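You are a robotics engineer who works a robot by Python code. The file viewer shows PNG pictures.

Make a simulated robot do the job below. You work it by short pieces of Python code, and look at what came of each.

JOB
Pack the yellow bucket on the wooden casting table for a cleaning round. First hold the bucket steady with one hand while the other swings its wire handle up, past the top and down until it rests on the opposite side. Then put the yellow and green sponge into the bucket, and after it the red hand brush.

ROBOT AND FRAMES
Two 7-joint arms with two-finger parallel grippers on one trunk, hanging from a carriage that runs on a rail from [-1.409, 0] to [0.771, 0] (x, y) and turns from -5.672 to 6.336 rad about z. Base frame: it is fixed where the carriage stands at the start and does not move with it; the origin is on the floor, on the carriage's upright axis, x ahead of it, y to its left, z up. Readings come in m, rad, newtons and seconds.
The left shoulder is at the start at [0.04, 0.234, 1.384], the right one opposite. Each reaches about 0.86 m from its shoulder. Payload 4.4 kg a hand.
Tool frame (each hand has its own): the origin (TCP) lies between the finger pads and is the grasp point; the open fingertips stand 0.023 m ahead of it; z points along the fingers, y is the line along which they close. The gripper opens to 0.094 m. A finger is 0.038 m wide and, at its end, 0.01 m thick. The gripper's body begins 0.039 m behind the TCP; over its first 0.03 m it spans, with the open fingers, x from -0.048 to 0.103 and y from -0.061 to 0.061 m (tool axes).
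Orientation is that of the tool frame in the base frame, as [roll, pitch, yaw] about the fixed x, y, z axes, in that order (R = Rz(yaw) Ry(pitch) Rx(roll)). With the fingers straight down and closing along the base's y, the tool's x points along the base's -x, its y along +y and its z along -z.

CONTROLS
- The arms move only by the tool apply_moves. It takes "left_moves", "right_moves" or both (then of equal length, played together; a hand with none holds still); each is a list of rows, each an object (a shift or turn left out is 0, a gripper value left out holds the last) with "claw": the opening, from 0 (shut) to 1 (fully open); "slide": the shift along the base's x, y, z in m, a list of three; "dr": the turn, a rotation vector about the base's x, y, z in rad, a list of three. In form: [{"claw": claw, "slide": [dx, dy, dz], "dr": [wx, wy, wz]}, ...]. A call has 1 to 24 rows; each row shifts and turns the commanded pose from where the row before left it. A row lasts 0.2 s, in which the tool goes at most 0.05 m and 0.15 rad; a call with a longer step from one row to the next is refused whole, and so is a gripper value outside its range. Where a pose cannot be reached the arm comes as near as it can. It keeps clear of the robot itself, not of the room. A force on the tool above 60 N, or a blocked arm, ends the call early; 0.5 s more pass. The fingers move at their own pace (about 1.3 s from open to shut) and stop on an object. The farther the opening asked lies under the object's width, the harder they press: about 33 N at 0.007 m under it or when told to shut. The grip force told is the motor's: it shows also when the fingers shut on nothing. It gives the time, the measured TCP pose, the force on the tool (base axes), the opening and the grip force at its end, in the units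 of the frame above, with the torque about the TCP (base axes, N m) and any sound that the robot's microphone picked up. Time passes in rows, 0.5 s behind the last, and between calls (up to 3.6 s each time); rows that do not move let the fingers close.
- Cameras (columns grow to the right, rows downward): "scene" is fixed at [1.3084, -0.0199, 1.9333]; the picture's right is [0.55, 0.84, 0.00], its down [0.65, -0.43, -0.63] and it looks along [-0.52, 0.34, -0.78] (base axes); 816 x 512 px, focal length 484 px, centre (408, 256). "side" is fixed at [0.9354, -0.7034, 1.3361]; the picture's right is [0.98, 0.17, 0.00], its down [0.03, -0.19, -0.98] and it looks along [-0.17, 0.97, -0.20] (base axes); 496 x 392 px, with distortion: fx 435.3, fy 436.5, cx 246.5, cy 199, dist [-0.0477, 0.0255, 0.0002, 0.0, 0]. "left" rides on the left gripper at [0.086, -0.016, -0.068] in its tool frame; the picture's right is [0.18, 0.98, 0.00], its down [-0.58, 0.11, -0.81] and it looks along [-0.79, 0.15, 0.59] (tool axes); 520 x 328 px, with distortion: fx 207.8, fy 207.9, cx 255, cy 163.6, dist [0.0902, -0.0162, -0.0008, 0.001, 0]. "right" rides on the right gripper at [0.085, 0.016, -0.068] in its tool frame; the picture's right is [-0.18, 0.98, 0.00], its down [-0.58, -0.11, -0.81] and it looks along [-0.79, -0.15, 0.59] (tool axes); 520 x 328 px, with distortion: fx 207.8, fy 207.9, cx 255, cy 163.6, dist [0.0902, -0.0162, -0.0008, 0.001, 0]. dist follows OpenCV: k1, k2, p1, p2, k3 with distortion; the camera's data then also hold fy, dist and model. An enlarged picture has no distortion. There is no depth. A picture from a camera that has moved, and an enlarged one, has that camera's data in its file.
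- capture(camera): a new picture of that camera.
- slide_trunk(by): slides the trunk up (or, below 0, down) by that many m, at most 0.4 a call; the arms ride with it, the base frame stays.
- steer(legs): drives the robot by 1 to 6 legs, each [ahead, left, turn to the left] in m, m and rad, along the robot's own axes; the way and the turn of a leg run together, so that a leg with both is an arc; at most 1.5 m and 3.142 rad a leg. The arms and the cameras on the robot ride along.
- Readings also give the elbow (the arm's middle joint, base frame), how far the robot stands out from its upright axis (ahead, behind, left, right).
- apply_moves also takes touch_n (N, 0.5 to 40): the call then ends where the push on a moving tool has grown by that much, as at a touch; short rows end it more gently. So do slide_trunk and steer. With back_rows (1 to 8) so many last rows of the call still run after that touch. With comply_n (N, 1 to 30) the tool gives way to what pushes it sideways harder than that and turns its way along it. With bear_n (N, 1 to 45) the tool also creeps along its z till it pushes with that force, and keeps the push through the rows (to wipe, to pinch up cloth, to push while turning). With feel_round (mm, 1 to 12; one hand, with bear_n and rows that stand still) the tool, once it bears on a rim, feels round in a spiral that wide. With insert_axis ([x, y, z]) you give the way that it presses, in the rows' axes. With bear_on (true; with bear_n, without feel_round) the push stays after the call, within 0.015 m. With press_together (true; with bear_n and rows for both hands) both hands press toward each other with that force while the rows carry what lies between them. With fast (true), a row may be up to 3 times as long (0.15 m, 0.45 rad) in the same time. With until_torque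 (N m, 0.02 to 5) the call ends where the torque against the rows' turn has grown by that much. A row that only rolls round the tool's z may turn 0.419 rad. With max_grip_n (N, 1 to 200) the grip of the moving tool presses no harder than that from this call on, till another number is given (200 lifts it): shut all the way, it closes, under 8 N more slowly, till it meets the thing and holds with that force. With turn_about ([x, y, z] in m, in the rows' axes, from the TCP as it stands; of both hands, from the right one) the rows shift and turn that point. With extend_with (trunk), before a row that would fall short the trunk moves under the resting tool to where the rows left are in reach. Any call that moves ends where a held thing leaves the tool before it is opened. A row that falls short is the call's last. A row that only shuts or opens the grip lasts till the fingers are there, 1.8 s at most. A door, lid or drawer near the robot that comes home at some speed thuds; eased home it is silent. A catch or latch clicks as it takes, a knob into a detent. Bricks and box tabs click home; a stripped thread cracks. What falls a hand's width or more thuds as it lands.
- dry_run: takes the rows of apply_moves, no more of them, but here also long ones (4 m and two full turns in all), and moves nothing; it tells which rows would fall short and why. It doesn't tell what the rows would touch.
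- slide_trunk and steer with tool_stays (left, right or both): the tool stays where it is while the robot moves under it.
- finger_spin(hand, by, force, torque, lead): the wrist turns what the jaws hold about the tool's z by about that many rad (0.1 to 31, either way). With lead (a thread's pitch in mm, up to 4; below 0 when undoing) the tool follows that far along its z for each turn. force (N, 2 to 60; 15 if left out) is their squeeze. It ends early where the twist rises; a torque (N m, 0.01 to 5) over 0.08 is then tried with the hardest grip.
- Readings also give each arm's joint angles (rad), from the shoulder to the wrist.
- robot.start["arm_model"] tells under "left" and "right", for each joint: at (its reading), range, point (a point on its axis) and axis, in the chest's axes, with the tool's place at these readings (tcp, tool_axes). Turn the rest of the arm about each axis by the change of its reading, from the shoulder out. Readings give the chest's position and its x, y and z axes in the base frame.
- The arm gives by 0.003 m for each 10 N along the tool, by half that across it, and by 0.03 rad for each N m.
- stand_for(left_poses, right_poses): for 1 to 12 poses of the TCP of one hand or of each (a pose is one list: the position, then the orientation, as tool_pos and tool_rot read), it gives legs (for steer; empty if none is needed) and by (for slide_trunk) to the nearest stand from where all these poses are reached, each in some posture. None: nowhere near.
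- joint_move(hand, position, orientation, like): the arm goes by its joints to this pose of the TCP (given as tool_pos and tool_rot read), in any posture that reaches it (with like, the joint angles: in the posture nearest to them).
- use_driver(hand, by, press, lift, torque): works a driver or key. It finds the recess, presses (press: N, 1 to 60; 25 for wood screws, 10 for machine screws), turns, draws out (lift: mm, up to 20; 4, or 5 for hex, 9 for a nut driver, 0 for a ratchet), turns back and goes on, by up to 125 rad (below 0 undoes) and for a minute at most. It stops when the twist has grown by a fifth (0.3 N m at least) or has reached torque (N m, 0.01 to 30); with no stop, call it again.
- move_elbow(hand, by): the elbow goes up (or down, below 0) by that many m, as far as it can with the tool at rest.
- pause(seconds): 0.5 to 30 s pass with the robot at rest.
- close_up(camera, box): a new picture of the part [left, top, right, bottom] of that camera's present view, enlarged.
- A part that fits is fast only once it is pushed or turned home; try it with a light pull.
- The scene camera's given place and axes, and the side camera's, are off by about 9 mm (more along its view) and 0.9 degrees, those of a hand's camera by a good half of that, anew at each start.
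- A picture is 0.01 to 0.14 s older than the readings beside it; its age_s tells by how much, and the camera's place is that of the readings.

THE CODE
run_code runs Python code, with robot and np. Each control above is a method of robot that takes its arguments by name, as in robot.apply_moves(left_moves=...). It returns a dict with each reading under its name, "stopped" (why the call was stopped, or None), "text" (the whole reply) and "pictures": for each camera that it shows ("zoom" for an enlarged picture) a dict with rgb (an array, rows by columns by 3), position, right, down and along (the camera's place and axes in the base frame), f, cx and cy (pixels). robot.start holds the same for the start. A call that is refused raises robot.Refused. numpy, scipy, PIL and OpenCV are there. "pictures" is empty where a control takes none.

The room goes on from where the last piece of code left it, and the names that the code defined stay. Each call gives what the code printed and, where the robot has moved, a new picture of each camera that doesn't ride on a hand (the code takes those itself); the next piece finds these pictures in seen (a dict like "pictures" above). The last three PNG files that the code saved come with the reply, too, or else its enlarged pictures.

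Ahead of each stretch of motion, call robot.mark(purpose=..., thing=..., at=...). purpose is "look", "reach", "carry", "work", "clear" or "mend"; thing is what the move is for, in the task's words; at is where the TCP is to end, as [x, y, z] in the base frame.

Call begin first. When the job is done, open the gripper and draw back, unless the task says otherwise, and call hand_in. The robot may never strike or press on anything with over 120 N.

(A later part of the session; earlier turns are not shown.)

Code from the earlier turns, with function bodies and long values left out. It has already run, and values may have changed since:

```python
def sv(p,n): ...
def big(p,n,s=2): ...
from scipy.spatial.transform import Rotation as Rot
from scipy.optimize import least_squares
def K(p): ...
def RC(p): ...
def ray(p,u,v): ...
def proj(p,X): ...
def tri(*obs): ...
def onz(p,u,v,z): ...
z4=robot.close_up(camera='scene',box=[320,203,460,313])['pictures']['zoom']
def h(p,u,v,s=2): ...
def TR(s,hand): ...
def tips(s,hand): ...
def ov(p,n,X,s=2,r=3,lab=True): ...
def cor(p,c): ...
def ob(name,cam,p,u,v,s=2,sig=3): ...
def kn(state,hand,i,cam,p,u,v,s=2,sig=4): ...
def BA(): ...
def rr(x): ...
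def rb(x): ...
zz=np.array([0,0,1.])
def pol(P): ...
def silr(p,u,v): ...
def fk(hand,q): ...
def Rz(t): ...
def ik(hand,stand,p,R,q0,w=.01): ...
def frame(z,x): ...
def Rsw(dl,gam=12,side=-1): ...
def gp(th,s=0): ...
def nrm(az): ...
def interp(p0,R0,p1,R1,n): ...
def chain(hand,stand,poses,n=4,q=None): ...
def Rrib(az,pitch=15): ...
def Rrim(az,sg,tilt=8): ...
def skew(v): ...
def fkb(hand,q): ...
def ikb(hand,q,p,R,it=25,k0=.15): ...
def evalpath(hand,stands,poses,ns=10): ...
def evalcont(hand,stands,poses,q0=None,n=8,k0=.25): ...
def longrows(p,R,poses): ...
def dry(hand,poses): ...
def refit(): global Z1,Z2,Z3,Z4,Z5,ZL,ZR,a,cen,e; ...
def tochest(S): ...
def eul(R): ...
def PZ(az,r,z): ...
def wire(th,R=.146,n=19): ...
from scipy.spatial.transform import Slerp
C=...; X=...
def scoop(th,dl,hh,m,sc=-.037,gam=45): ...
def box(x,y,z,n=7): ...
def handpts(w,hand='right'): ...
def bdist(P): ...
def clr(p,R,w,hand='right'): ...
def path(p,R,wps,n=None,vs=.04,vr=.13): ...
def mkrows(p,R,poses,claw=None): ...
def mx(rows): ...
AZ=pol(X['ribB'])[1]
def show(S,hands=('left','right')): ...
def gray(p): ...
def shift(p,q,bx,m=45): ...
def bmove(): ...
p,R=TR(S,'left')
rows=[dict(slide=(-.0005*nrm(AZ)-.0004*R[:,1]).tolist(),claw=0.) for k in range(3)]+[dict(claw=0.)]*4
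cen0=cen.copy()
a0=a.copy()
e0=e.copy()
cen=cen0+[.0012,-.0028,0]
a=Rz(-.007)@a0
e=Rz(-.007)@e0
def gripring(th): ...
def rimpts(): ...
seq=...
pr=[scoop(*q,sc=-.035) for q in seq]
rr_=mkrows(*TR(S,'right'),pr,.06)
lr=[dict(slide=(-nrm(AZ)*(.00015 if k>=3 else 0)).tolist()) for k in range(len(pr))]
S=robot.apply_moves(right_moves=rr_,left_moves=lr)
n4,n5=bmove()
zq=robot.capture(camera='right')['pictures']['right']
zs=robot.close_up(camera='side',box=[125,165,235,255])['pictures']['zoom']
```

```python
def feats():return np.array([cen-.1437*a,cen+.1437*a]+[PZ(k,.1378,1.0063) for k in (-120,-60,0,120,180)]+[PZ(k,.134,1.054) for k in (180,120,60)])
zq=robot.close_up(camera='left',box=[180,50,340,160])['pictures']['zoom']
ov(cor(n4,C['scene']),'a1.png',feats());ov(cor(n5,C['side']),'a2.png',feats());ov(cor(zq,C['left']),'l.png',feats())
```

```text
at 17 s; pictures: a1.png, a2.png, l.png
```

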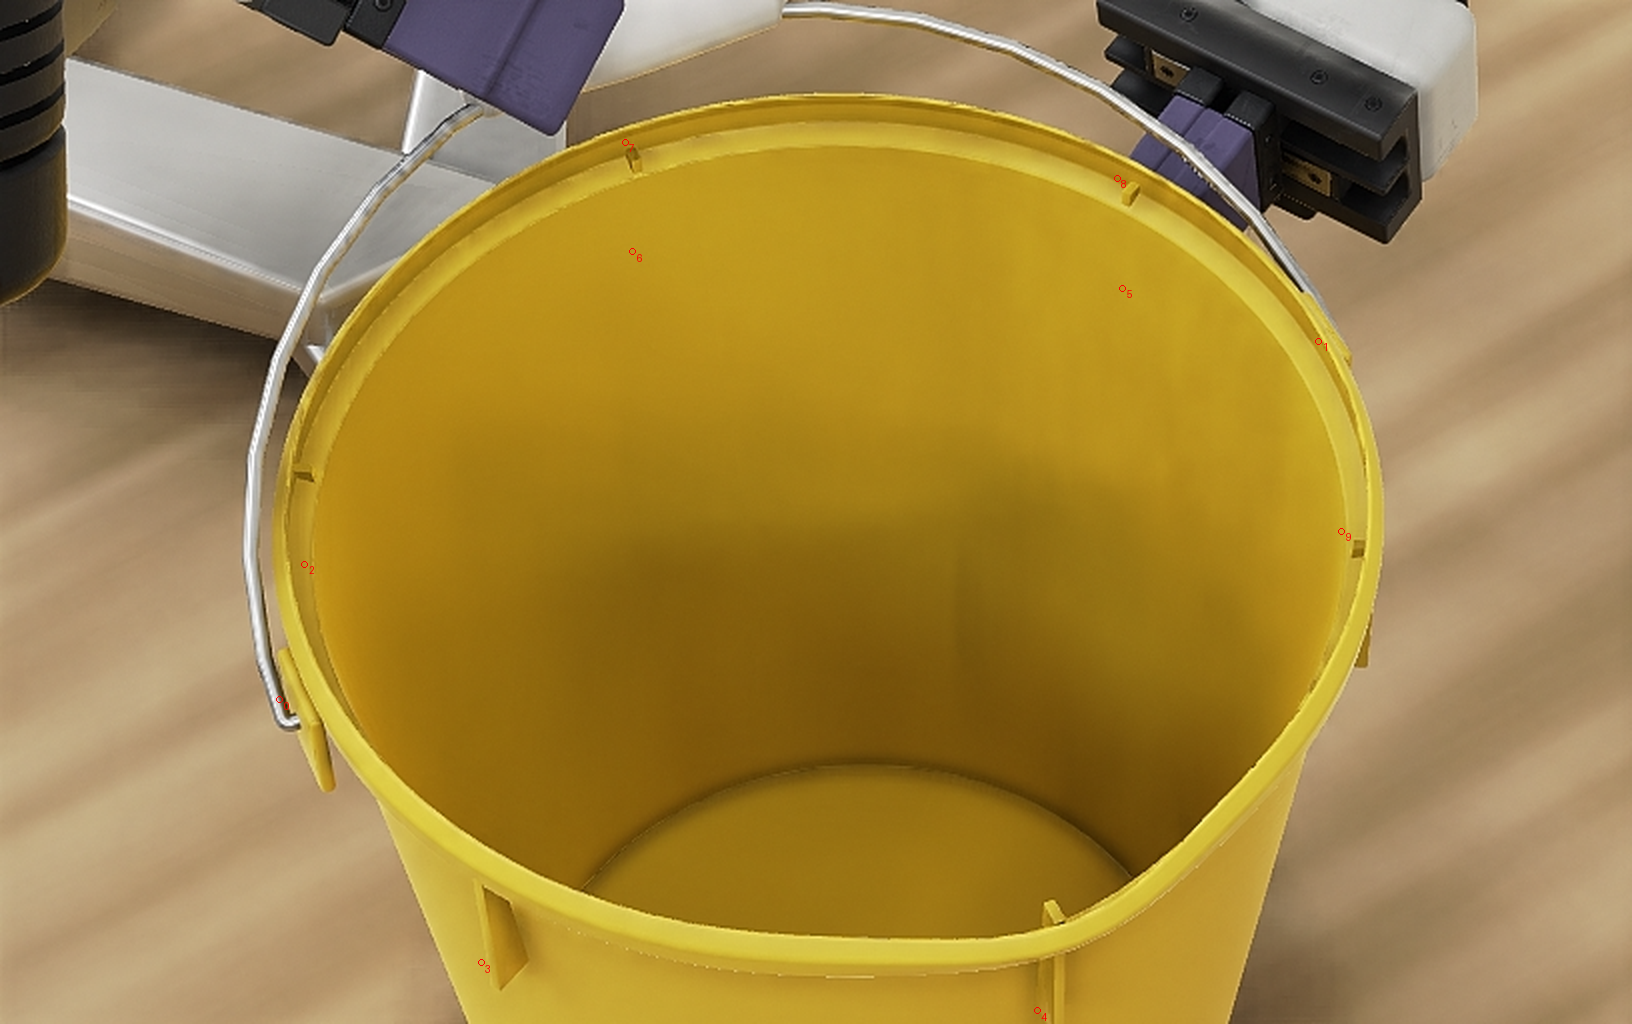

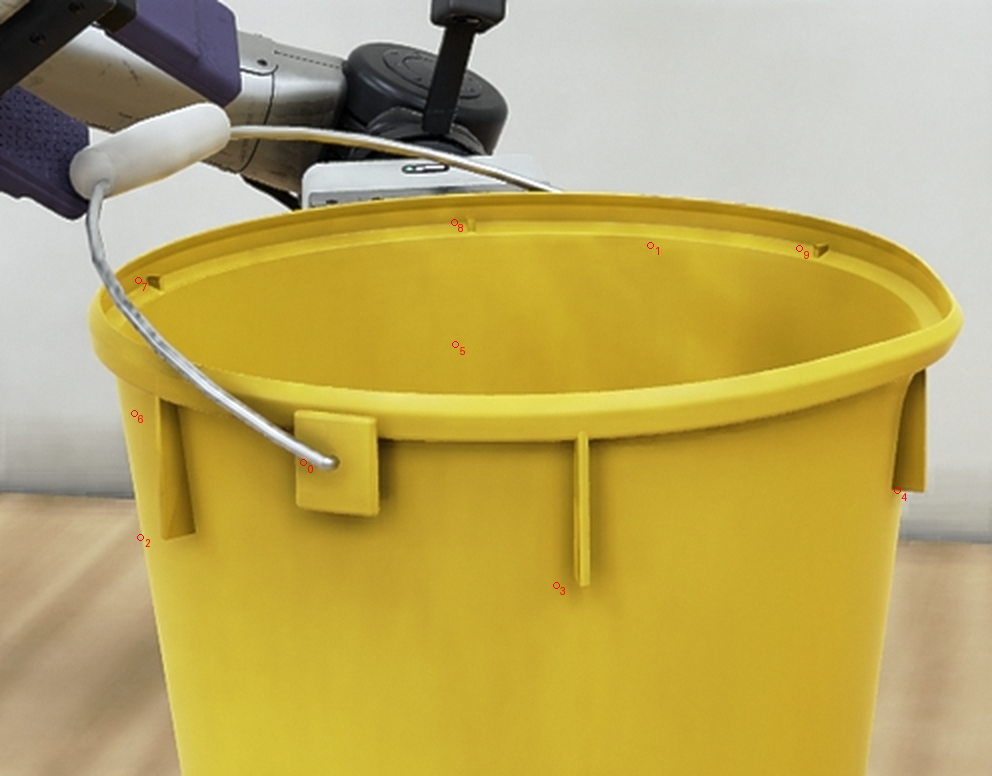

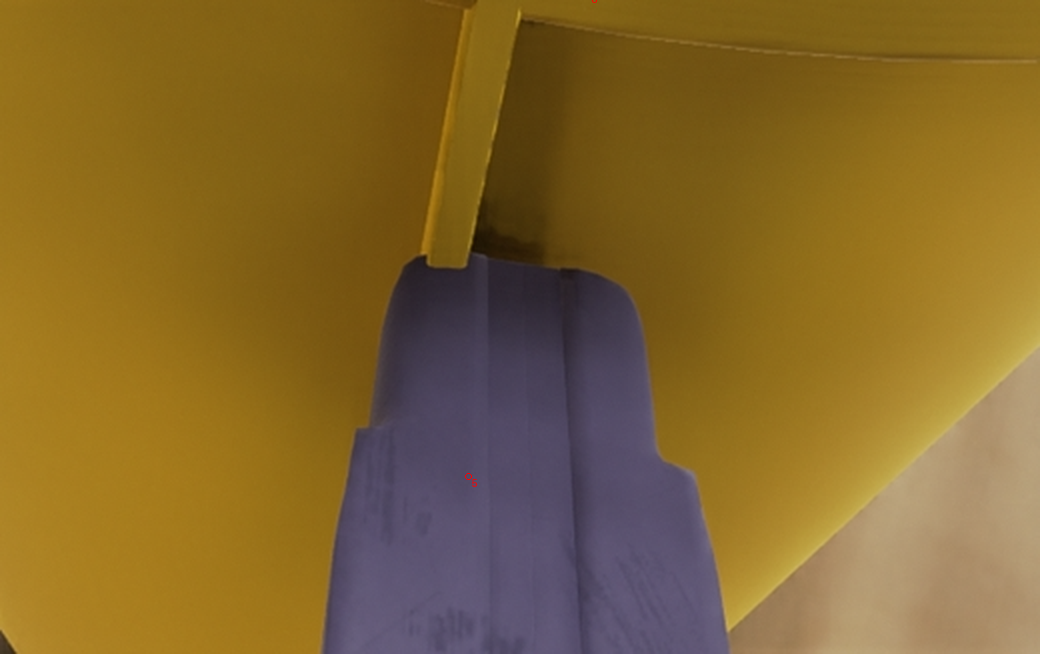

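```python
def fitb(obs,full=True):
    global cen,a,e
    def f(x):
        R=Rot.from_rotvec(x[3:]).as_matrix()
        return np.concatenate([proj(cor(p,C[c]),R@(X[n]-cen0)+cen0+x[:3])[0]-h(p,u,v)[1:] for n,c,p,u,v in obs])
    s=least_squares(f,np.zeros(6));print('shift mm',1000*s.x[:3],'rot deg',np.degrees(s.x[3:]),'res',np.abs(s.fun).max())
    cen=cen0+[s.x[0],s.x[1],0];a=Rz(s.x[5])@a0;e=Rz(s.x[5])@e0
fitb([(n,'scene',n4,u,v) for n,u,v in [('A',634,160),('B',1131,193),('C',1358,548),('piv',297,722),('rib1',501,989)]]+[(n,'side',n5,u,v) for n,u,v in [('A',154,282),('B',471,224),('C',821,250),('piv',334,462),('rib1',585,585),('ribS',921,491)]])
from scipy.spatial import cKDTree
def hdist(P,th):
    return np.minimum(cKDTree(wire(th,n=150)).query(P)[0]-.003,cKDTree([gp(th,s) for s in np.linspace(-.04,.04,20)]).query(P)[0]-.01)
def allp(p,R,w,hand):return np.vstack(list(handpts(w,hand).values()))@R.T+p
def rimpose(az,sg,up=0,tilt=6):R=Rrim(az,sg,tilt);return PZ(az,.1335,1.063)-up*R[:,2],R
for az in (50,55,60,120,125,130):
    print(az,[(th,round(1000*hdist(allp(*rimpose(az,-1),.04,'left'),th).min())) for th in (70,80,85,90,95,100,110)])
stand=(.3005,.645,1.383)
def seg(p,q,n=25):return np.linspace(p,q,n)
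wpsL=[(PZ(112,.19,1.03),Rrib(115,25)),(PZ(85,.195,1.09),frame(-.5*nrm(100)-.87*zz,-nrm(130))),rimpose(58,-1,.05),rimpose(58,-1)]
pl=path(*TR(S,'left'),wpsL);q=np.array(S['left_joint angles']);RH=allp(*TR(S,'right'),.06,'right')
for p,R in pl:
    q,er,J=ik('left',stand,p,R,q);print(p.round(3),q.round(2),round(er,3),J[3].round(3),min(clr(p,R,.04,'left').values()),round(1000*hdist(allp(p,R,.04,'left'),23).min()))
FA=np.r_[seg(J[3],J[4]),seg(J[4],J[5])]
print([(th,round(1000*hdist(FA,th).min()),round(1000*cKDTree(allp(*scoop(th,45+th/2,.022,0,-.03),.02,'right')).query(FA)[0].min())) for th in (25,45,65,85,100)])
dry('left',pl[1::2]+[rimpose(58,-1),rimpose(58,-1,.05),(PZ(90,.185,1.14),Rrim(90,-1)),rimpose(125,-1,.05),rimpose(125,-1)])
```

```text
shift mm [ 8.6199 -3.1814 -0.0083] rot deg [-0.1233  0.0521 -0.2672] res 1.3193861323507576
50 [(70, 57), (80, 49), (85, 44), (90, 35), (95, 25), (100, 15), (110, -1)]
55 [(70, 47), (80, 37), (85, 32), (90, 27), (95, 18), (100, 8), (110, -2)]
60 [(70, 36), (80, 26), (85, 21), (90, 16), (95, 10), (100, 0), (110, -2)]
120 [(70, -1), (80, 0), (85, 10), (90, 14), (95, 17), (100, 19), (110, 25)]
125 [(70, -2), (80, 8), (85, 18), (90, 20), (95, 23), (100, 26), (110, 31)]
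130 [(70, -1), (80, 15), (85, 24), (90, 27), (95, 30), (100, 33), (110, 39)]
[0.621 0.505 1.017] [ 0.87  0.54 -1.1   0.82  2.42 -1.56  1.21] 0.0 [0.304 0.505 1.177] 12.5 27
[0.628 0.52  1.022] [ 0.93  0.51 -1.13  0.74  2.36 -1.6   1.2 ] 0.0 [0.321 0.507 1.191] 23.6 25
[0.637 0.533 1.028] [ 1.    0.48 -1.18  0.68  2.29 -1.62  1.19] 0.0 [0.34  0.509 1.207] 27.5 24
[0.648 0.535 1.036] [ 1.04  0.49 -1.22  0.71  2.23 -1.58  1.27] 0.0 [0.345 0.513 1.219] 22.2 20
[0.661 0.536 1.045] [ 1.09  0.48 -1.26  0.74  2.18 -1.54  1.38] 0.0 [0.352 0.515 1.231] 15.7 16
[0.675 0.536 1.055] [ 1.14  0.46 -1.31  0.74  2.12 -1.52  1.48] 0.0 [0.365 0.515 1.245] 13.1 5
[0.69  0.537 1.065] [ 1.19  0.42 -1.35  0.73  2.07 -1.52  1.57] 0.0 [0.381 0.511 1.259] 13.3 6
[0.705 0.537 1.075] [ 1.24  0.38 -1.4   0.69  2.02 -1.52  1.65] 0.0 [0.399 0.504 1.273] 16.8 15
[0.719 0.537 1.083] [ 1.29  0.32 -1.45  0.62  1.97 -1.54  1.72] 0.0 [0.42  0.493 1.286] 22.6 24
[0.73  0.537 1.09 ] [ 1.33  0.26 -1.5   0.55  1.92 -1.57  1.77] 0.0 [0.441 0.479 1.297] 27.9 33
[0.742 0.526 1.097] [ 1.36  0.26 -1.53  0.64  1.86 -1.51  1.92] 0.0 [0.441 0.481 1.306] 27.0 35
[0.755 0.503 1.104] [ 1.38  0.26 -1.58  0.76  1.8  -1.47  2.1 ] 0.0 [0.443 0.482 1.314] 22.7 39
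[0.765 0.477 1.109] [ 1.41  0.24 -1.62  0.86  1.74 -1.44  2.28] 0.0 [0.45  0.477 1.323] 22.8 54
[0.771 0.457 1.112] [ 1.44  0.21 -1.67  0.92  1.68 -1.44  2.44] 0.0 [0.459 0.471 1.331] 29.8 69
[0.772 0.45  1.106] [ 1.44  0.19 -1.7   0.93  1.65 -1.43  2.51] 0.0 [0.463 0.466 1.331] 24.7 70
[0.771 0.449 1.078] [ 1.4   0.18 -1.71  0.91  1.63 -1.4   2.5 ] 0.0 [0.464 0.462 1.316] 13.2 59
[0.769 0.448 1.063] [ 1.38  0.17 -1.72  0.89  1.62 -1.38  2.49] 0.0 [0.464 0.459 1.308] 13.5 57
[(25, 173, 172), (45, 134, 151), (65, 105, 142), (85, 87, 135), (100, 82, 135)]
left left hand would fall short: row 12, 13 (row 12: joint 3, 7 at its end (1 is at the shoulder); short by 0.075 m and 0.419 rad; another posture of the arm reaches the last pose; with extend_with the robot looks for a place from which the rows are in reach)
at 17 s; pictures: scene, side
```

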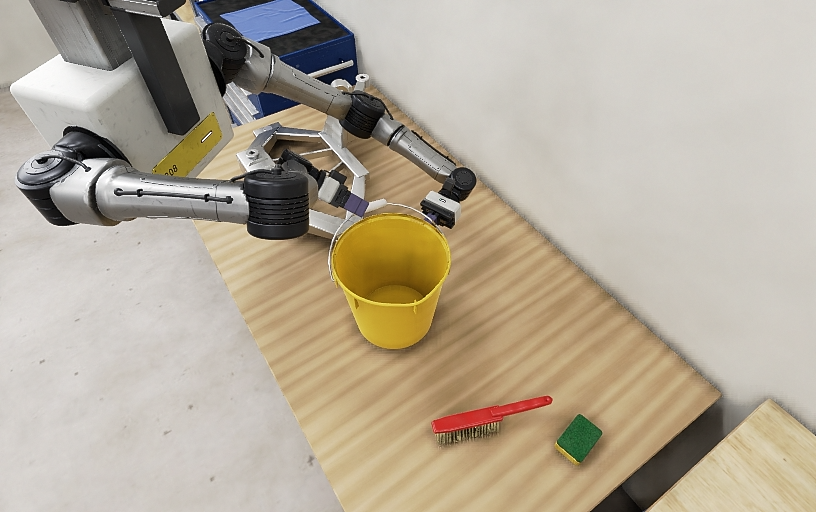

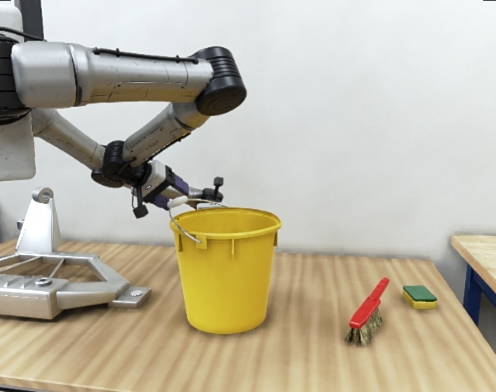

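```python
def sl(R0,R1,f):return Slerp([0,1],Rot.from_matrix([R0,R1]))(f).as_matrix()
p0,R0_=TR(S,'left');Pg,Rg=rimpose(55,1)
wpsL=[(PZ(114,.19,1.04),sl(R0_,Rg,.15)),(PZ(95,.195,1.11),sl(R0_,Rg,.5)),(PZ(65,.15,1.13),sl(R0_,Rg,.87)),rimpose(55,1,.04),rimpose(55,1)]
pl=path(p0,R0_,wpsL,n=24,vr=.14);q=np.array(S['left_joint angles']);print(mx(mkrows(p0,R0_,pl)))
for p,R in pl:
    q,er,J=ik('left',stand,p,R,q);H=allp(p,R,.04,'left');print(p.round(3),q.round(2),round(er,3),J[3].round(3),min(clr(p,R,.04,'left').values()),round(1000*hdist(H,23).min()),round(1000*cKDTree(RH).query(H)[0].min()))
dry('left',pl[1::2]+[rimpose(55,1,.05),(PZ(90,.185,1.14),Rrim(90,1)),rimpose(125,1,.05),rimpose(125,1)])
```

```text
(24, np.float64(0.024), np.float64(0.13))
[0.619 0.503 1.018] [ 0.86  0.52 -1.09  0.79  2.44 -1.6   1.17] 0.0 [0.307 0.502 1.174] 10.4 26 146
[0.623 0.514 1.024] [ 0.92  0.47 -1.1   0.65  2.4  -1.72  1.06] 0.0 [0.334 0.497 1.185] 15.3 19 153
[0.628 0.526 1.032] [ 1.01  0.37 -1.14  0.43  2.35 -1.87  0.89] 0.0 [0.375 0.485 1.202] 17.9 13 163
[0.633 0.533 1.04 ] [ 1.11  0.29 -1.51  0.25  2.59 -1.96  0.68] 0.013 [0.408 0.473 1.223] 21.3 11 169
[0.64  0.535 1.05 ] [ 1.18  0.29 -1.83  0.27  2.81 -1.96  0.55] 0.032 [0.415 0.476 1.237] 22.7 12 173
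[0.648 0.537 1.061] [ 1.23  0.28 -1.9   0.31  2.81 -1.96  0.45] 0.049 [0.42  0.479 1.251] 24.8 15 178
[0.656 0.539 1.072] [ 1.28  0.27 -1.98  0.34  2.81 -1.96  0.34] 0.065 [0.427 0.48  1.265] 27.4 19 180
[0.665 0.541 1.083] [ 1.32  0.25 -2.06  0.35  2.81 -1.96  0.23] 0.077 [0.435 0.478 1.278] 30.8 25 179
[0.675 0.542 1.093] [ 1.36  0.23 -2.14  0.35  2.81 -1.96  0.12] 0.087 [0.444 0.474 1.29 ] 35.4 34 178
[0.684 0.543 1.102] [ 1.4   0.19 -2.22  0.34  2.81 -1.96 -0.  ] 0.094 [0.454 0.467 1.3  ] 40.8 43 179
[0.693 0.543 1.108] [ 1.42  0.15 -2.29  0.31  2.81 -1.96 -0.13] 0.098 [0.464 0.459 1.306] 45.4 48 181
[0.702 0.542 1.113] [ 1.43  0.11 -2.37  0.26  2.81 -1.96 -0.25] 0.097 [0.474 0.448 1.309] 48.1 52 182
[0.711 0.537 1.116] [ 1.43  0.06 -2.44  0.21  2.81 -1.96 -0.37] 0.09 [0.485 0.434 1.308] 48.7 55 182
[0.721 0.53  1.12 ] [ 1.44  0.02 -2.38  0.18  2.7  -1.94 -0.47] 0.078 [0.493 0.423 1.31 ] 48.4 57 181
[0.731 0.519 1.123] [ 1.45 -0.   -2.32  0.18  2.59 -1.9  -0.55] 0.061 [0.501 0.414 1.315] 48.0 59 179
[0.741 0.508 1.126] [ 1.46 -0.03 -2.29  0.18  2.51 -1.86 -0.63] 0.041 [0.508 0.404 1.32 ] 48.0 60 177
[0.75  0.496 1.128] [ 1.46 -0.07 -2.28  0.18  2.46 -1.81 -0.71] 0.018 [0.515 0.394 1.323] 47.4 63 176
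[0.758 0.484 1.129] [ 1.53 -0.03 -2.29  0.36  2.44 -1.68 -0.73] 0.0 [0.511 0.407 1.347] 46.0 67 175
[0.765 0.474 1.13 ] [ 1.6   0.01 -2.29  0.57  2.4  -1.53 -0.73] 0.0 [0.502 0.422 1.373] 45.3 73 174
[0.77  0.463 1.127] [ 1.64  0.04 -2.29  0.71  2.35 -1.4  -0.75] 0.0 [0.498 0.429 1.388] 42.2 77 171
[0.775 0.453 1.117] [ 1.66  0.05 -2.3   0.82  2.3  -1.28 -0.78] 0.0 [0.495 0.433 1.396] 33.3 78 164
[0.777 0.446 1.101] [ 1.67  0.06 -2.31  0.9   2.24 -1.16 -0.8 ] 0.0 [0.492 0.436 1.398] 22.2 72 160
[0.776 0.444 1.078] [ 1.63  0.05 -2.32  0.88  2.22 -1.14 -0.8 ] 0.0 [0.494 0.434 1.383] 13.4 63 159
[0.774 0.444 1.063] [ 1.6   0.04 -2.32  0.87  2.22 -1.12 -0.81] 0.0 [0.496 0.432 1.372] 13.5 49 159
left left hand would fall short: row 2, 3, 4, 5, 6, 7, 8, 9, 10, 11, 12, 13, 14 (row 2: joint 6 at its end (1 is at the shoulder); short by 0.007 m and 0.07 rad; another posture of the arm reaches the last pose; with extend_with the robot looks for a place from which the rows are in reach)
at 17 s; pictures: scene, side
```

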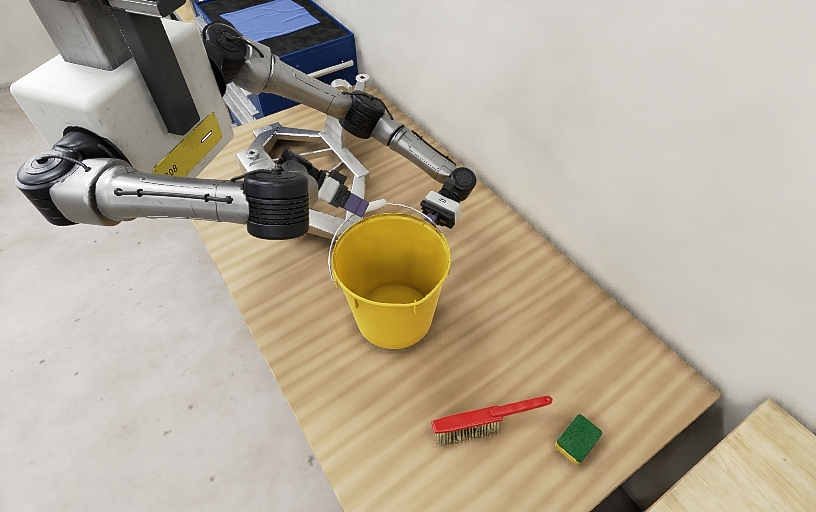

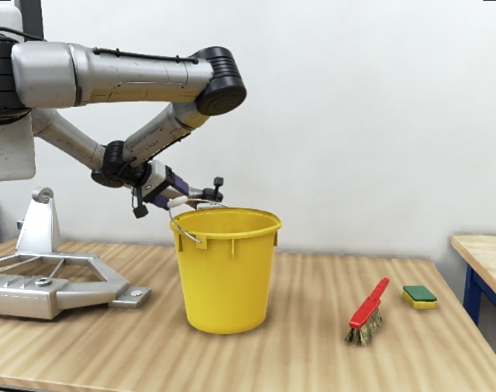

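```python
def swtw(R0,R1,fs,ft):
    ax=np.cross(R0[:,2],R1[:,2]);an=np.arctan2(np.linalg.norm(ax),R0[:,2]@R1[:,2]);ax=ax/np.linalg.norm(ax)
    T=(Rot.from_rotvec(ax*an).as_matrix()@R0).T@R1;tw=np.arctan2(T[1,0],T[0,0])
    return Rot.from_rotvec(ax*an*fs).as_matrix()@R0@Rz(tw*ft)
wpsL=[(PZ(117,.195,1.035),swtw(R0_,Rg,.12,.12)),(PZ(110,.205,1.07),swtw(R0_,Rg,.35,.3)),(PZ(98,.195,1.105),swtw(R0_,Rg,.6,.5)),(PZ(75,.165,1.125),swtw(R0_,Rg,.88,.78)),rimpose(55,1,.04)]
pl=path(p0,R0_,wpsL,n=24,vr=.14);q=np.array(S['left_joint angles']);print(mx(mkrows(p0,R0_,pl)))
for p,R in pl:
    q,er,J=ik('left',stand,p,R,q);H=allp(p,R,.04,'left');print(p.round(3),q.round(2),round(er,3),J[3].round(3),min(clr(p,R,.04,'left').values()),round(1000*hdist(H,23).min()),round(1000*cKDTree(RH).query(H)[0].min()))
dry('left',pl[1::2]+[rimpose(55,1),rimpose(55,1,.05),(PZ(90,.185,1.14),Rrim(90,1)),rimpose(125,1,.05),rimpose(125,1)])
```

```text
(24, np.float64(0.015), np.float64(0.134))
[0.618 0.504 1.018] [ 0.85  0.54 -1.08  0.83  2.43 -1.56  1.17] 0.0 [0.299 0.505 1.174] 12.5 26 146
[0.619 0.518 1.024] [ 0.89  0.54 -1.08  0.8   2.39 -1.58  1.09] 0.0 [0.304 0.509 1.183] 19.8 21 155
[0.621 0.531 1.031] [ 0.92  0.55 -1.09  0.79  2.34 -1.59  0.98] 0.0 [0.308 0.514 1.192] 25.7 21 164
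[0.624 0.538 1.039] [ 0.95  0.56 -1.1   0.81  2.29 -1.58  0.9 ] 0.0 [0.309 0.518 1.201] 29.2 21 170
[0.628 0.543 1.048] [ 0.98  0.56 -1.11  0.82  2.23 -1.58  0.82] 0.0 [0.312 0.522 1.21 ] 32.5 22 171
[0.633 0.547 1.056] [ 1.01  0.57 -1.12  0.85  2.18 -1.56  0.75] 0.0 [0.315 0.526 1.219] 34.9 24 169
[0.639 0.55  1.065] [ 1.04  0.57 -1.13  0.89  2.12 -1.54  0.68] 0.0 [0.316 0.53  1.227] 36.3 26 166
[0.646 0.55  1.073] [ 1.07  0.58 -1.15  0.92  2.06 -1.52  0.62] 0.0 [0.319 0.532 1.235] 36.9 27 159
[0.654 0.549 1.081] [ 1.1   0.56 -1.17  0.93  2.01 -1.53  0.54] 0.0 [0.327 0.533 1.243] 37.8 29 154
[0.663 0.548 1.089] [ 1.14  0.55 -1.19  0.94  1.95 -1.53  0.47] 0.0 [0.336 0.533 1.252] 39.2 33 150
[0.673 0.546 1.097] [ 1.17  0.53 -1.21  0.95  1.89 -1.53  0.4 ] 0.0 [0.345 0.532 1.26 ] 41.0 37 146
[0.683 0.544 1.103] [ 1.2   0.51 -1.23  0.97  1.84 -1.52  0.33] 0.0 [0.353 0.531 1.268] 42.3 41 142
[0.692 0.541 1.108] [ 1.22  0.48 -1.25  0.95  1.79 -1.53  0.24] 0.0 [0.365 0.527 1.275] 43.1 45 143
[0.703 0.536 1.113] [ 1.25  0.45 -1.28  0.93  1.75 -1.55  0.14] 0.0 [0.38  0.521 1.282] 43.6 48 144
[0.714 0.529 1.117] [ 1.28  0.41 -1.31  0.91  1.71 -1.56  0.05] 0.0 [0.393 0.514 1.289] 43.8 50 144
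[0.725 0.521 1.121] [ 1.3   0.37 -1.33  0.91  1.67 -1.56 -0.04] 0.0 [0.405 0.508 1.295] 43.9 54 145
[0.736 0.512 1.123] [ 1.32  0.34 -1.36  0.91  1.63 -1.56 -0.12] 0.0 [0.416 0.501 1.3  ] 43.6 57 146
[0.745 0.503 1.125] [ 1.34  0.32 -1.39  0.92  1.58 -1.55 -0.2 ] 0.0 [0.424 0.496 1.304] 42.7 61 147
[0.753 0.494 1.125] [ 1.35  0.29 -1.41  0.92  1.55 -1.55 -0.29] 0.0 [0.433 0.489 1.307] 41.1 64 151
[0.76  0.483 1.122] [ 1.35  0.26 -1.43  0.91  1.53 -1.55 -0.4 ] 0.0 [0.442 0.481 1.308] 38.1 66 156
[0.766 0.472 1.117] [ 1.36  0.22 -1.45  0.9   1.51 -1.55 -0.5 ] 0.0 [0.451 0.473 1.308] 33.7 68 160
[0.772 0.46  1.111] [ 1.36  0.2  -1.47  0.9   1.49 -1.54 -0.6 ] 0.0 [0.458 0.465 1.306] 28.5 69 161
[0.776 0.451 1.106] [ 1.35  0.18 -1.49  0.9   1.47 -1.54 -0.66] 0.0 [0.462 0.46  1.305] 25.9 71 160
[0.777 0.446 1.103] [ 1.35  0.17 -1.5   0.9   1.46 -1.53 -0.69] 0.0 [0.464 0.457 1.304] 23.3 72 160
left every row is in reach
at 17 s; pictures: scene, side
```

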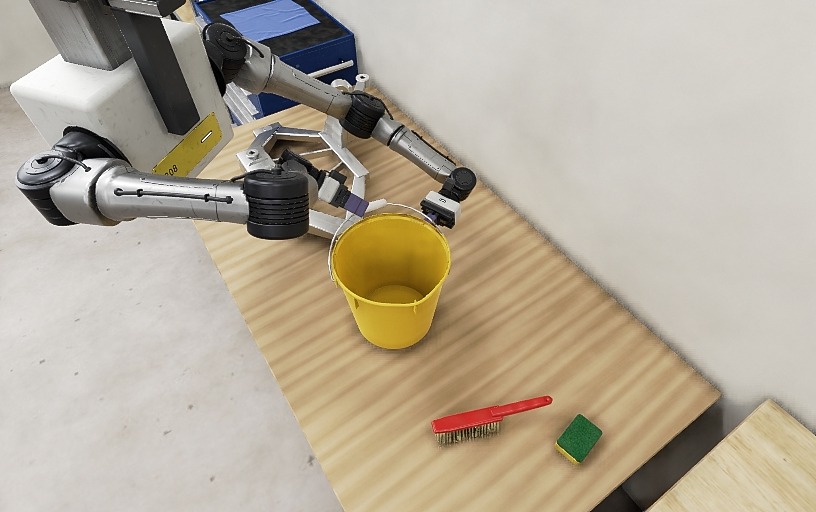

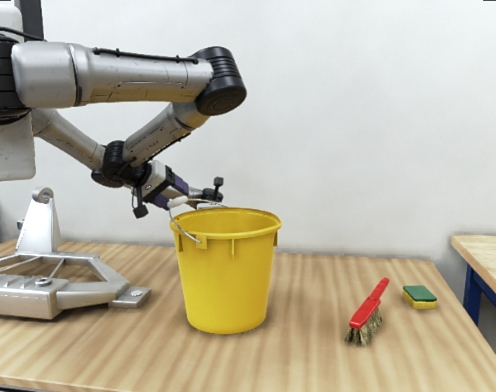

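```python
robot.mark(purpose='mend',thing='yellow bucket',at=Pg.tolist())
S=robot.apply_moves(left_moves=mkrows(p0,R0_,pl,[.015,.025]+[.04]*22));show(S,['left'])
if S['stopped'] is None and np.linalg.norm(S['left_tool_pos']-pl[-1][0])<.004:
    pd=[rimpose(55,1,u) for u in (.028,.012,.003,0,0,0,0)]
    S=robot.apply_moves(left_moves=mkrows(*TR(S,'left'),pd,[.04,.04,.034,.026,0,0,0]),max_grip_n=15);show(S)
n4,n5=bmove()
zq=robot.capture(camera='left')['pictures']['left'];big(zq,'l.png');ov(cor(n5,C['side']),'a2.png',feats())
zq=robot.capture(camera='right')['pictures']['right'];ov(cor(zq,C['right']),'r.png',gripring(22.5),lab=False,r=1)
```

```text
t 22.4 stopped None chest [0.3004, 0.0001, 1.385]
left ('tool_pos', [0.7784, 0.4456, 1.1037]) ('wrist_force', [0.1, -0.6, 0.6]) ('wrist_torque', [0.05, 0.02, -0.01]) ('width', 0.04) ('grip_force', 0.1) ('joint angles', [1.346, 0.161, -1.487, 0.892, 1.445, -1.538, -0.695]) ('elbow', [0.4697, 0.4533, 1.3041])
>> left joints allow a turn about the tool's z of: [2.269, -3.665]
t 25.0 stopped None chest [0.3004, 0.0001, 1.385]
left ('tool_pos', [0.7743, 0.4452, 1.0624]) ('wrist_force', [0.1, -2.1, 0.4]) ('wrist_torque', [-0.05, 0.28, 0.3]) ('width', 0.0109) ('grip_force', 16.3) ('joint angles', [1.285, 0.145, -1.489, 0.845, 1.415, -1.484, -0.721]) ('elbow', [0.4638, 0.4499, 1.2809])
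right ('tool_pos', [0.5475, 0.3326, 1.1283]) ('wrist_force', [0.6, 0.6, 0.1]) ('wrist_torque', [-0.01, -0.01, 0.01]) ('width', 0.0601) ('grip_force', 0.7) ('joint angles', [1.623, -0.14, -2.117, 2.023, -2.639, 1.58, -1.73]) ('elbow', [0.7204, 0.1205, 1.3869])
>> left_mean force: [0.66, -1.14, 0.26]
>> right_mean force: [-0.73, 0.4, -0.64]
>> left joints allow a turn about the tool's z of: [2.269, -3.665]
rib1 moved mm [ 4.1826 -4.2011  0.092 ] 0.91 0.96
ribS moved mm [ 6.4139 -5.766  -0.0353] 0.6 0.98
at 25 s; pictures: scene, side, l.png, a2.png, r.png
```

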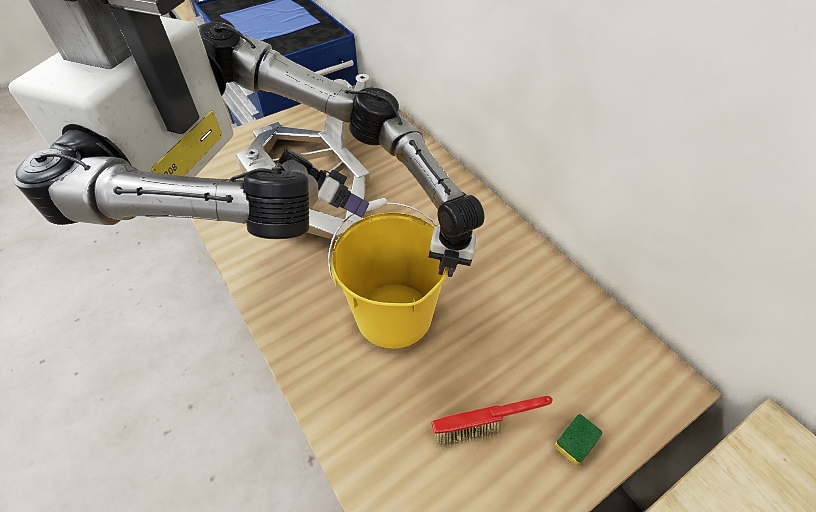

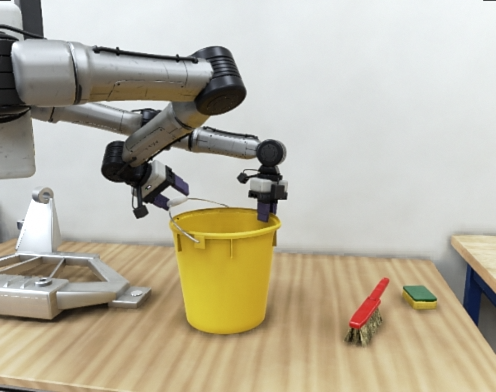

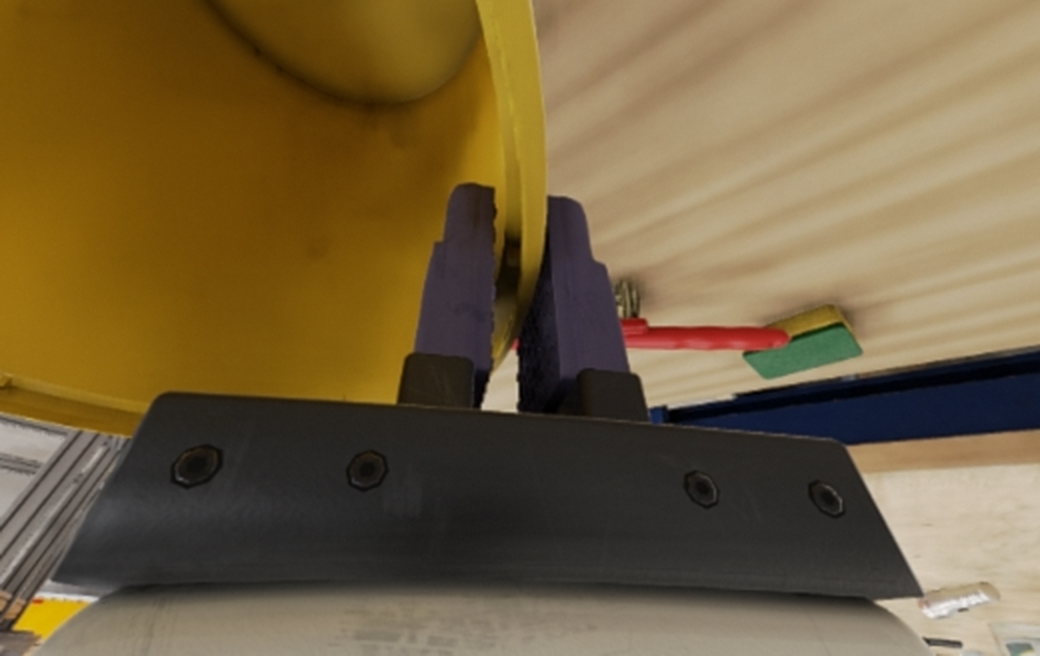

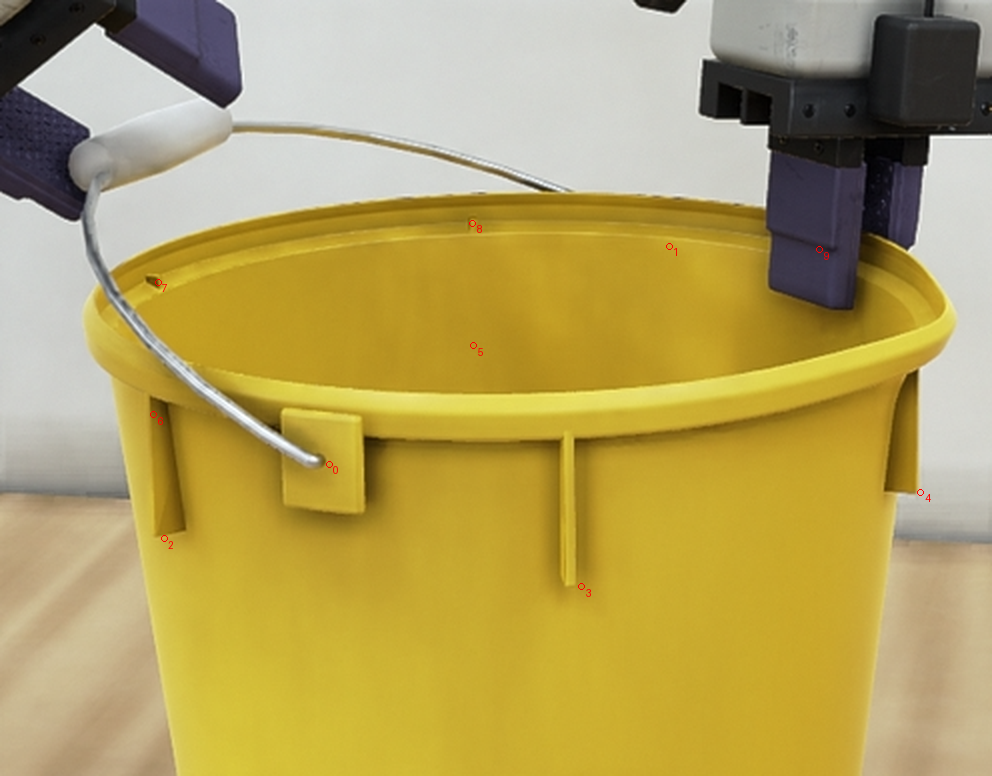

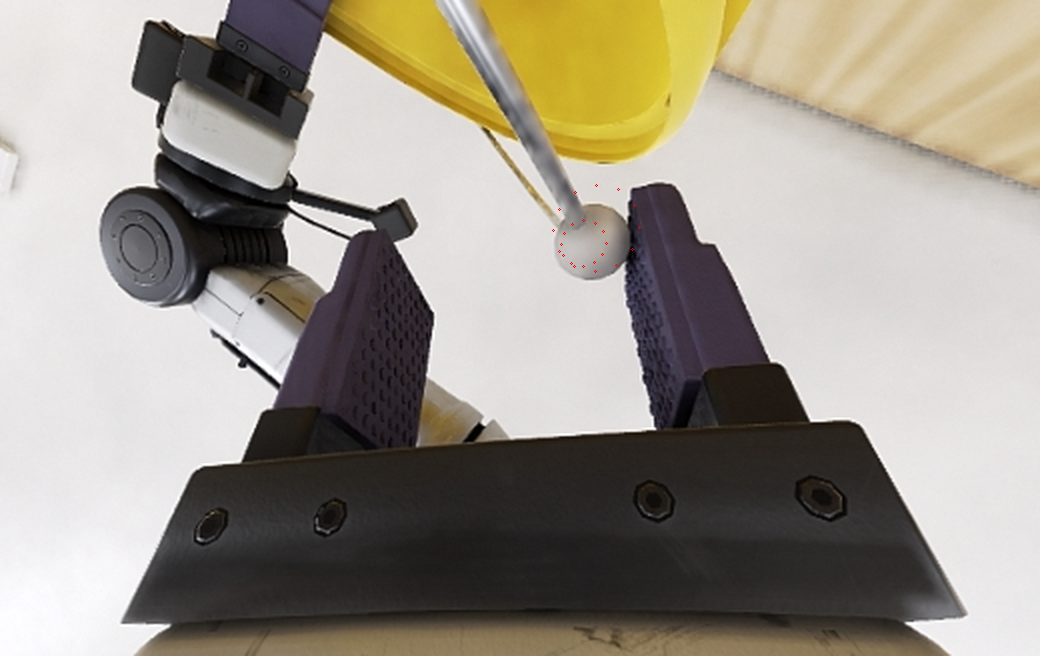

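```python
REF4={'A':(627,138),'B':(1120,167),'C':(1347,518),'rib1':(497,960),'piv':(293,696)}
def auto4(n4,names):
    out=[]
    for n in names:
        u,v=REF4[n];bx={'rib1':(208,420,288,490),'piv':(145,350,190,390)}.get(n,(u//2-18,v//2-8,u//2+18,v//2+20)) if n!='C' else (u//2-22,v//2-18,u//2+10,v//2+18)
        s,c=shift(z4,n4,bx,30);print(n,s,c)
        if c>.8:out.append((n,'scene',n4,u+2*s[0],v+2*s[1]))
    return out
fitb(auto4(n4,['A','B','rib1'])+[(n,'side',n5,u,v) for n,u,v in [('A',153,281),('B',472,223),('piv',320,460),('rib1',570,584),('ribS',914,492)]])
cur=TR(S,'right');print(cur[0],scoop(23,53.5,.012,.021,-.035)[0])
seq=[(25,54,.0135,.021,.05),(29,56,.016,.019,.04),(35,58.5,.019,.014,.03),(43,62,.021,.009,.022),(52,67,.022,.004,.0165),(62,73,.022,.001,.0165),(72,79,.022,0,.0165),(81,84.5,.022,0,.0165),(89,89.5,.022,0,.0165),(93,92,.022,0,.0165),(95,93,.022,0,.0165)]
pr=[scoop(*q[:4],sc=max(-.035,min(-.03,-.035+.001*i))) for i,q in enumerate(seq)];LH=allp(*TR(S,'left'),.011,'left')
print([round(1000*cKDTree(LH).query(allp(*q,.03,'right'))[0].min()) for q in pr],hdist(LH,95).min(),mx(mkrows(*cur,pr)))
dry('right',pr+[scoop(t,d,.012,m) for t,d,m in [(140,120,0),(162,129,-.02),(184,135,-.015)]])
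```

```text
A [7.5001 8.0803] 0.84
B [ 7.5277 13.3013] 0.82
rib1 [-2.7761 10.7964] 0.91
shift mm [ 6.8809 -2.8848 -0.1622] rot deg [-0.1588 -0.0409 -1.2731] res 2.2406322666712413
[0.5475 0.3326 1.1283] [0.5483 0.3348 1.1267]
[164, 160, 155, 147, 138, 125, 113, 102, 91, 85, 82] -0.0016261086521193388 (11, np.float64(0.025), np.float64(0.105))
right every row is in reach
at 25 s; pictures: scene, side
```

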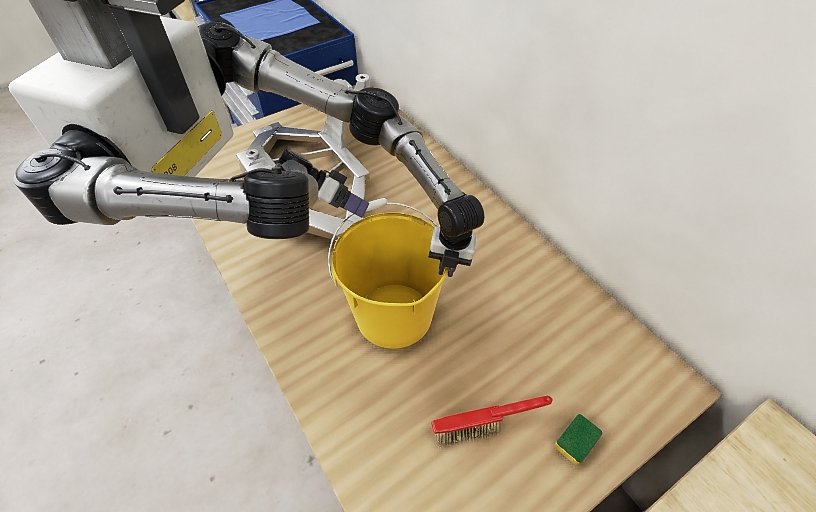

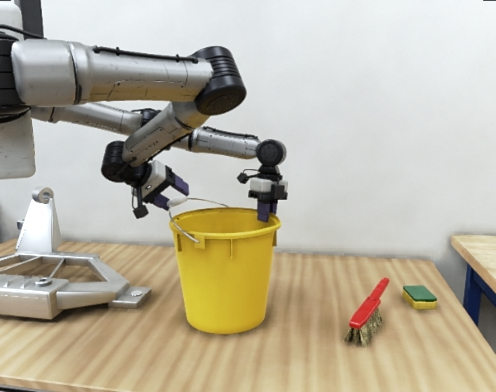

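```python
_hp=handpts
def handpts(w,hand='right'):
    d=_hp(w,hand);sg=1 if hand=='right' else -1;c=np.array([.092,sg*.017,-.073])
    U=box((-1,1),(-1,1),(-1,1),4);U/=np.linalg.norm(U,axis=1,keepdims=True)
    d['cam']=np.vstack([c+.02*U]+[q+.008*U for q in np.linspace([.028,sg*.005,-.102],c,12)]);return d
p,R=TR(S,'left')
for th in (80,85,90,95,100):print(th,{k:round(1000*hdist(v@R.T+p,th).min()) for k,v in handpts(.04,'left').items()})
for az in (122,128):
  p2,R2=rimpose(az,1)
  for th in (80,85,90,95):print(az,th,{k:round(1000*hdist(v@R2.T+p2,th).min()) for k,v in handpts(.04,'left').items()})
zs=robot.close_up(camera='side',box=[220,140,310,225])['pictures']['zoom'];H=handpts(.011,'left');H=np.r_[H['cam'],H['body'][::5]]@R.T+p
ov(cor(zs,C['side']),'s.png',np.r_[H,wire(92,n=60)],lab=False,r=1);ov(cor(zq,C['right']),'r.png',np.r_[H,wire(92,n=60)[:30]],lab=False,r=.5)
```

```text
80 {'fm': 58, 'fp': 68, 'body': 46, 'cam': 14}
85 {'fm': 52, 'fp': 68, 'body': 37, 'cam': 13}
90 {'fm': 45, 'fp': 67, 'body': 28, 'cam': 13}
95 {'fm': 39, 'fp': 65, 'body': 18, 'cam': 15}
100 {'fm': 32, 'fp': 60, 'body': 8, 'cam': 18}
122 80 {'fm': 28, 'fp': 54, 'body': 3, 'cam': 68}
122 85 {'fm': 35, 'fp': 58, 'body': 13, 'cam': 78}
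122 90 {'fm': 41, 'fp': 61, 'body': 20, 'cam': 87}
122 95 {'fm': 47, 'fp': 62, 'body': 26, 'cam': 97}
128 80 {'fm': 38, 'fp': 67, 'body': 12, 'cam': 77}
128 85 {'fm': 45, 'fp': 72, 'body': 22, 'cam': 87}
128 90 {'fm': 51, 'fp': 76, 'body': 32, 'cam': 97}
128 95 {'fm': 58, 'fp': 77, 'body': 39, 'cam': 107}
at 25 s; pictures: s.png, r.png
```

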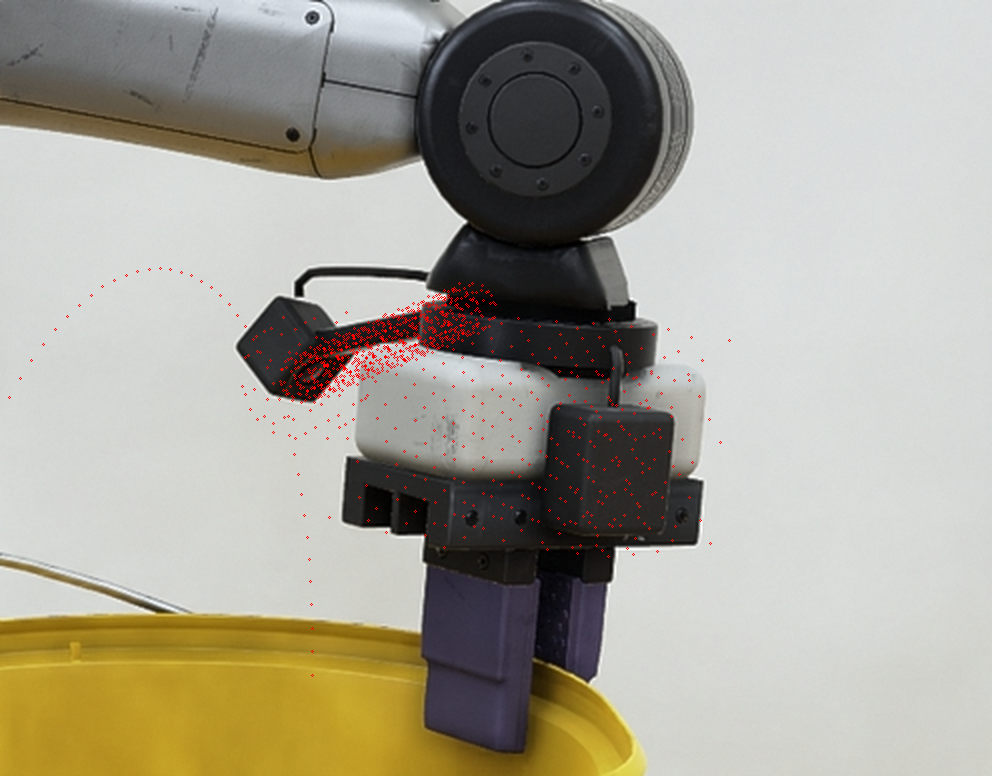

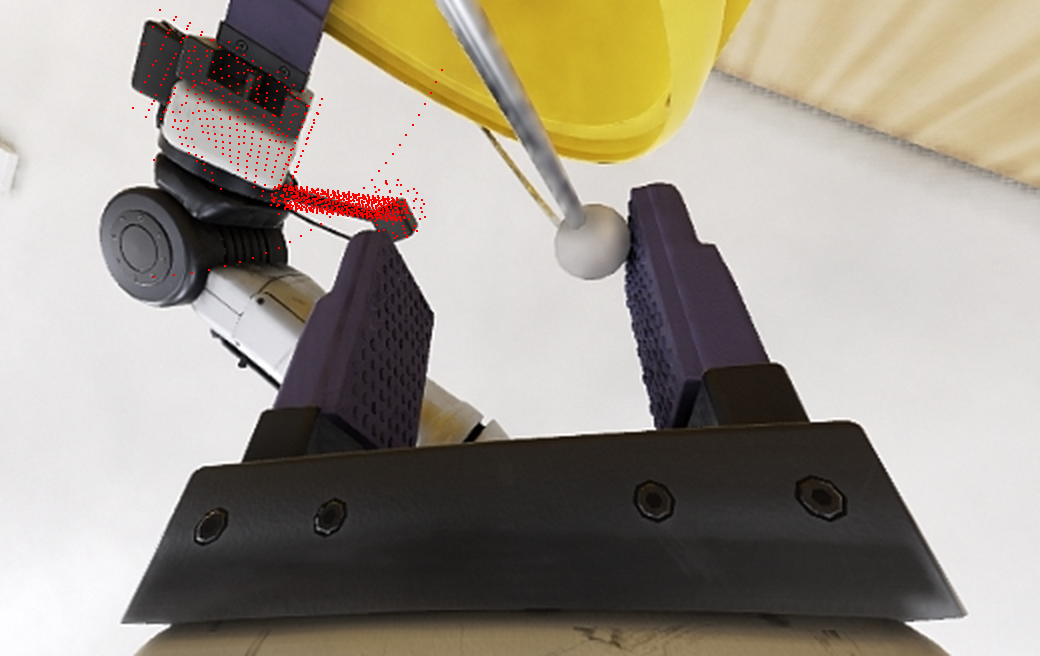

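```python
def handpts(w,hand='right'):
    d=_hp(w,hand);sg=1 if hand=='right' else -1;c=np.array([.097,sg*.018,-.078])
    U=box((-1,1),(-1,1),(-1,1),4);U/=np.linalg.norm(U,axis=1,keepdims=True)
    d['cam']=np.vstack([c+.02*U]+[q+.008*U for q in np.linspace([.028,sg*.005,-.1],c,12)]);return d
robot.mark(purpose='work',thing='wire handle',at=pr[-1][0].tolist())
S=robot.apply_moves(right_moves=mkrows(*cur,pr,[q[4] for q in seq]));show(S)
n4,n5=bmove()
ov(cor(n4,C['scene']),'a1.png',feats())
zs=robot.close_up(camera='side',box=[160,130,300,265])['pictures']['zoom'];ov(cor(zs,C['side']),'s.png',np.r_[feats(),wire(95)],lab=False)
zq=robot.capture(camera='right')['pictures']['right'];ov(cor(zq,C['right']),'r.png',gripring(95),lab=False,r=1)
```

```text
t 27.7 stopped None chest [0.3005, 0.0001, 1.385]
left ('tool_pos', [0.7742, 0.4449, 1.0623]) ('wrist_force', [0.7, 2.5, -0.1]) ('wrist_torque', [-0.19, 0.14, -0.07]) ('width', 0.0109) ('grip_force', 15.4) ('joint angles', [1.285, 0.141, -1.487, 0.836, 1.417, -1.487, -0.737]) ('elbow', [0.4639, 0.4457, 1.2798])
right ('tool_pos', [0.6852, 0.3109, 1.1964]) ('wrist_force', [-0.3, -3.0, 0.7]) ('wrist_torque', [0.02, 0.06, -0.04]) ('width', 0.0192) ('grip_force', 12.0) ('joint angles', [1.669, 0.463, -1.909, 2.051, -2.391, 0.815, -1.866]) ('elbow', [0.8351, -0.0681, 1.4069])
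>> right joints allow a turn about the tool's z of: [6.283, -2.094]
rib1 moved mm [ 0.4893 -2.9647  0.18  ] 0.89 0.96
ribS moved mm [ 4.6207 -6.4443  0.2355] 0.69 0.98
at 28 s; pictures: scene, side, a1.png, s.png, r.png
```

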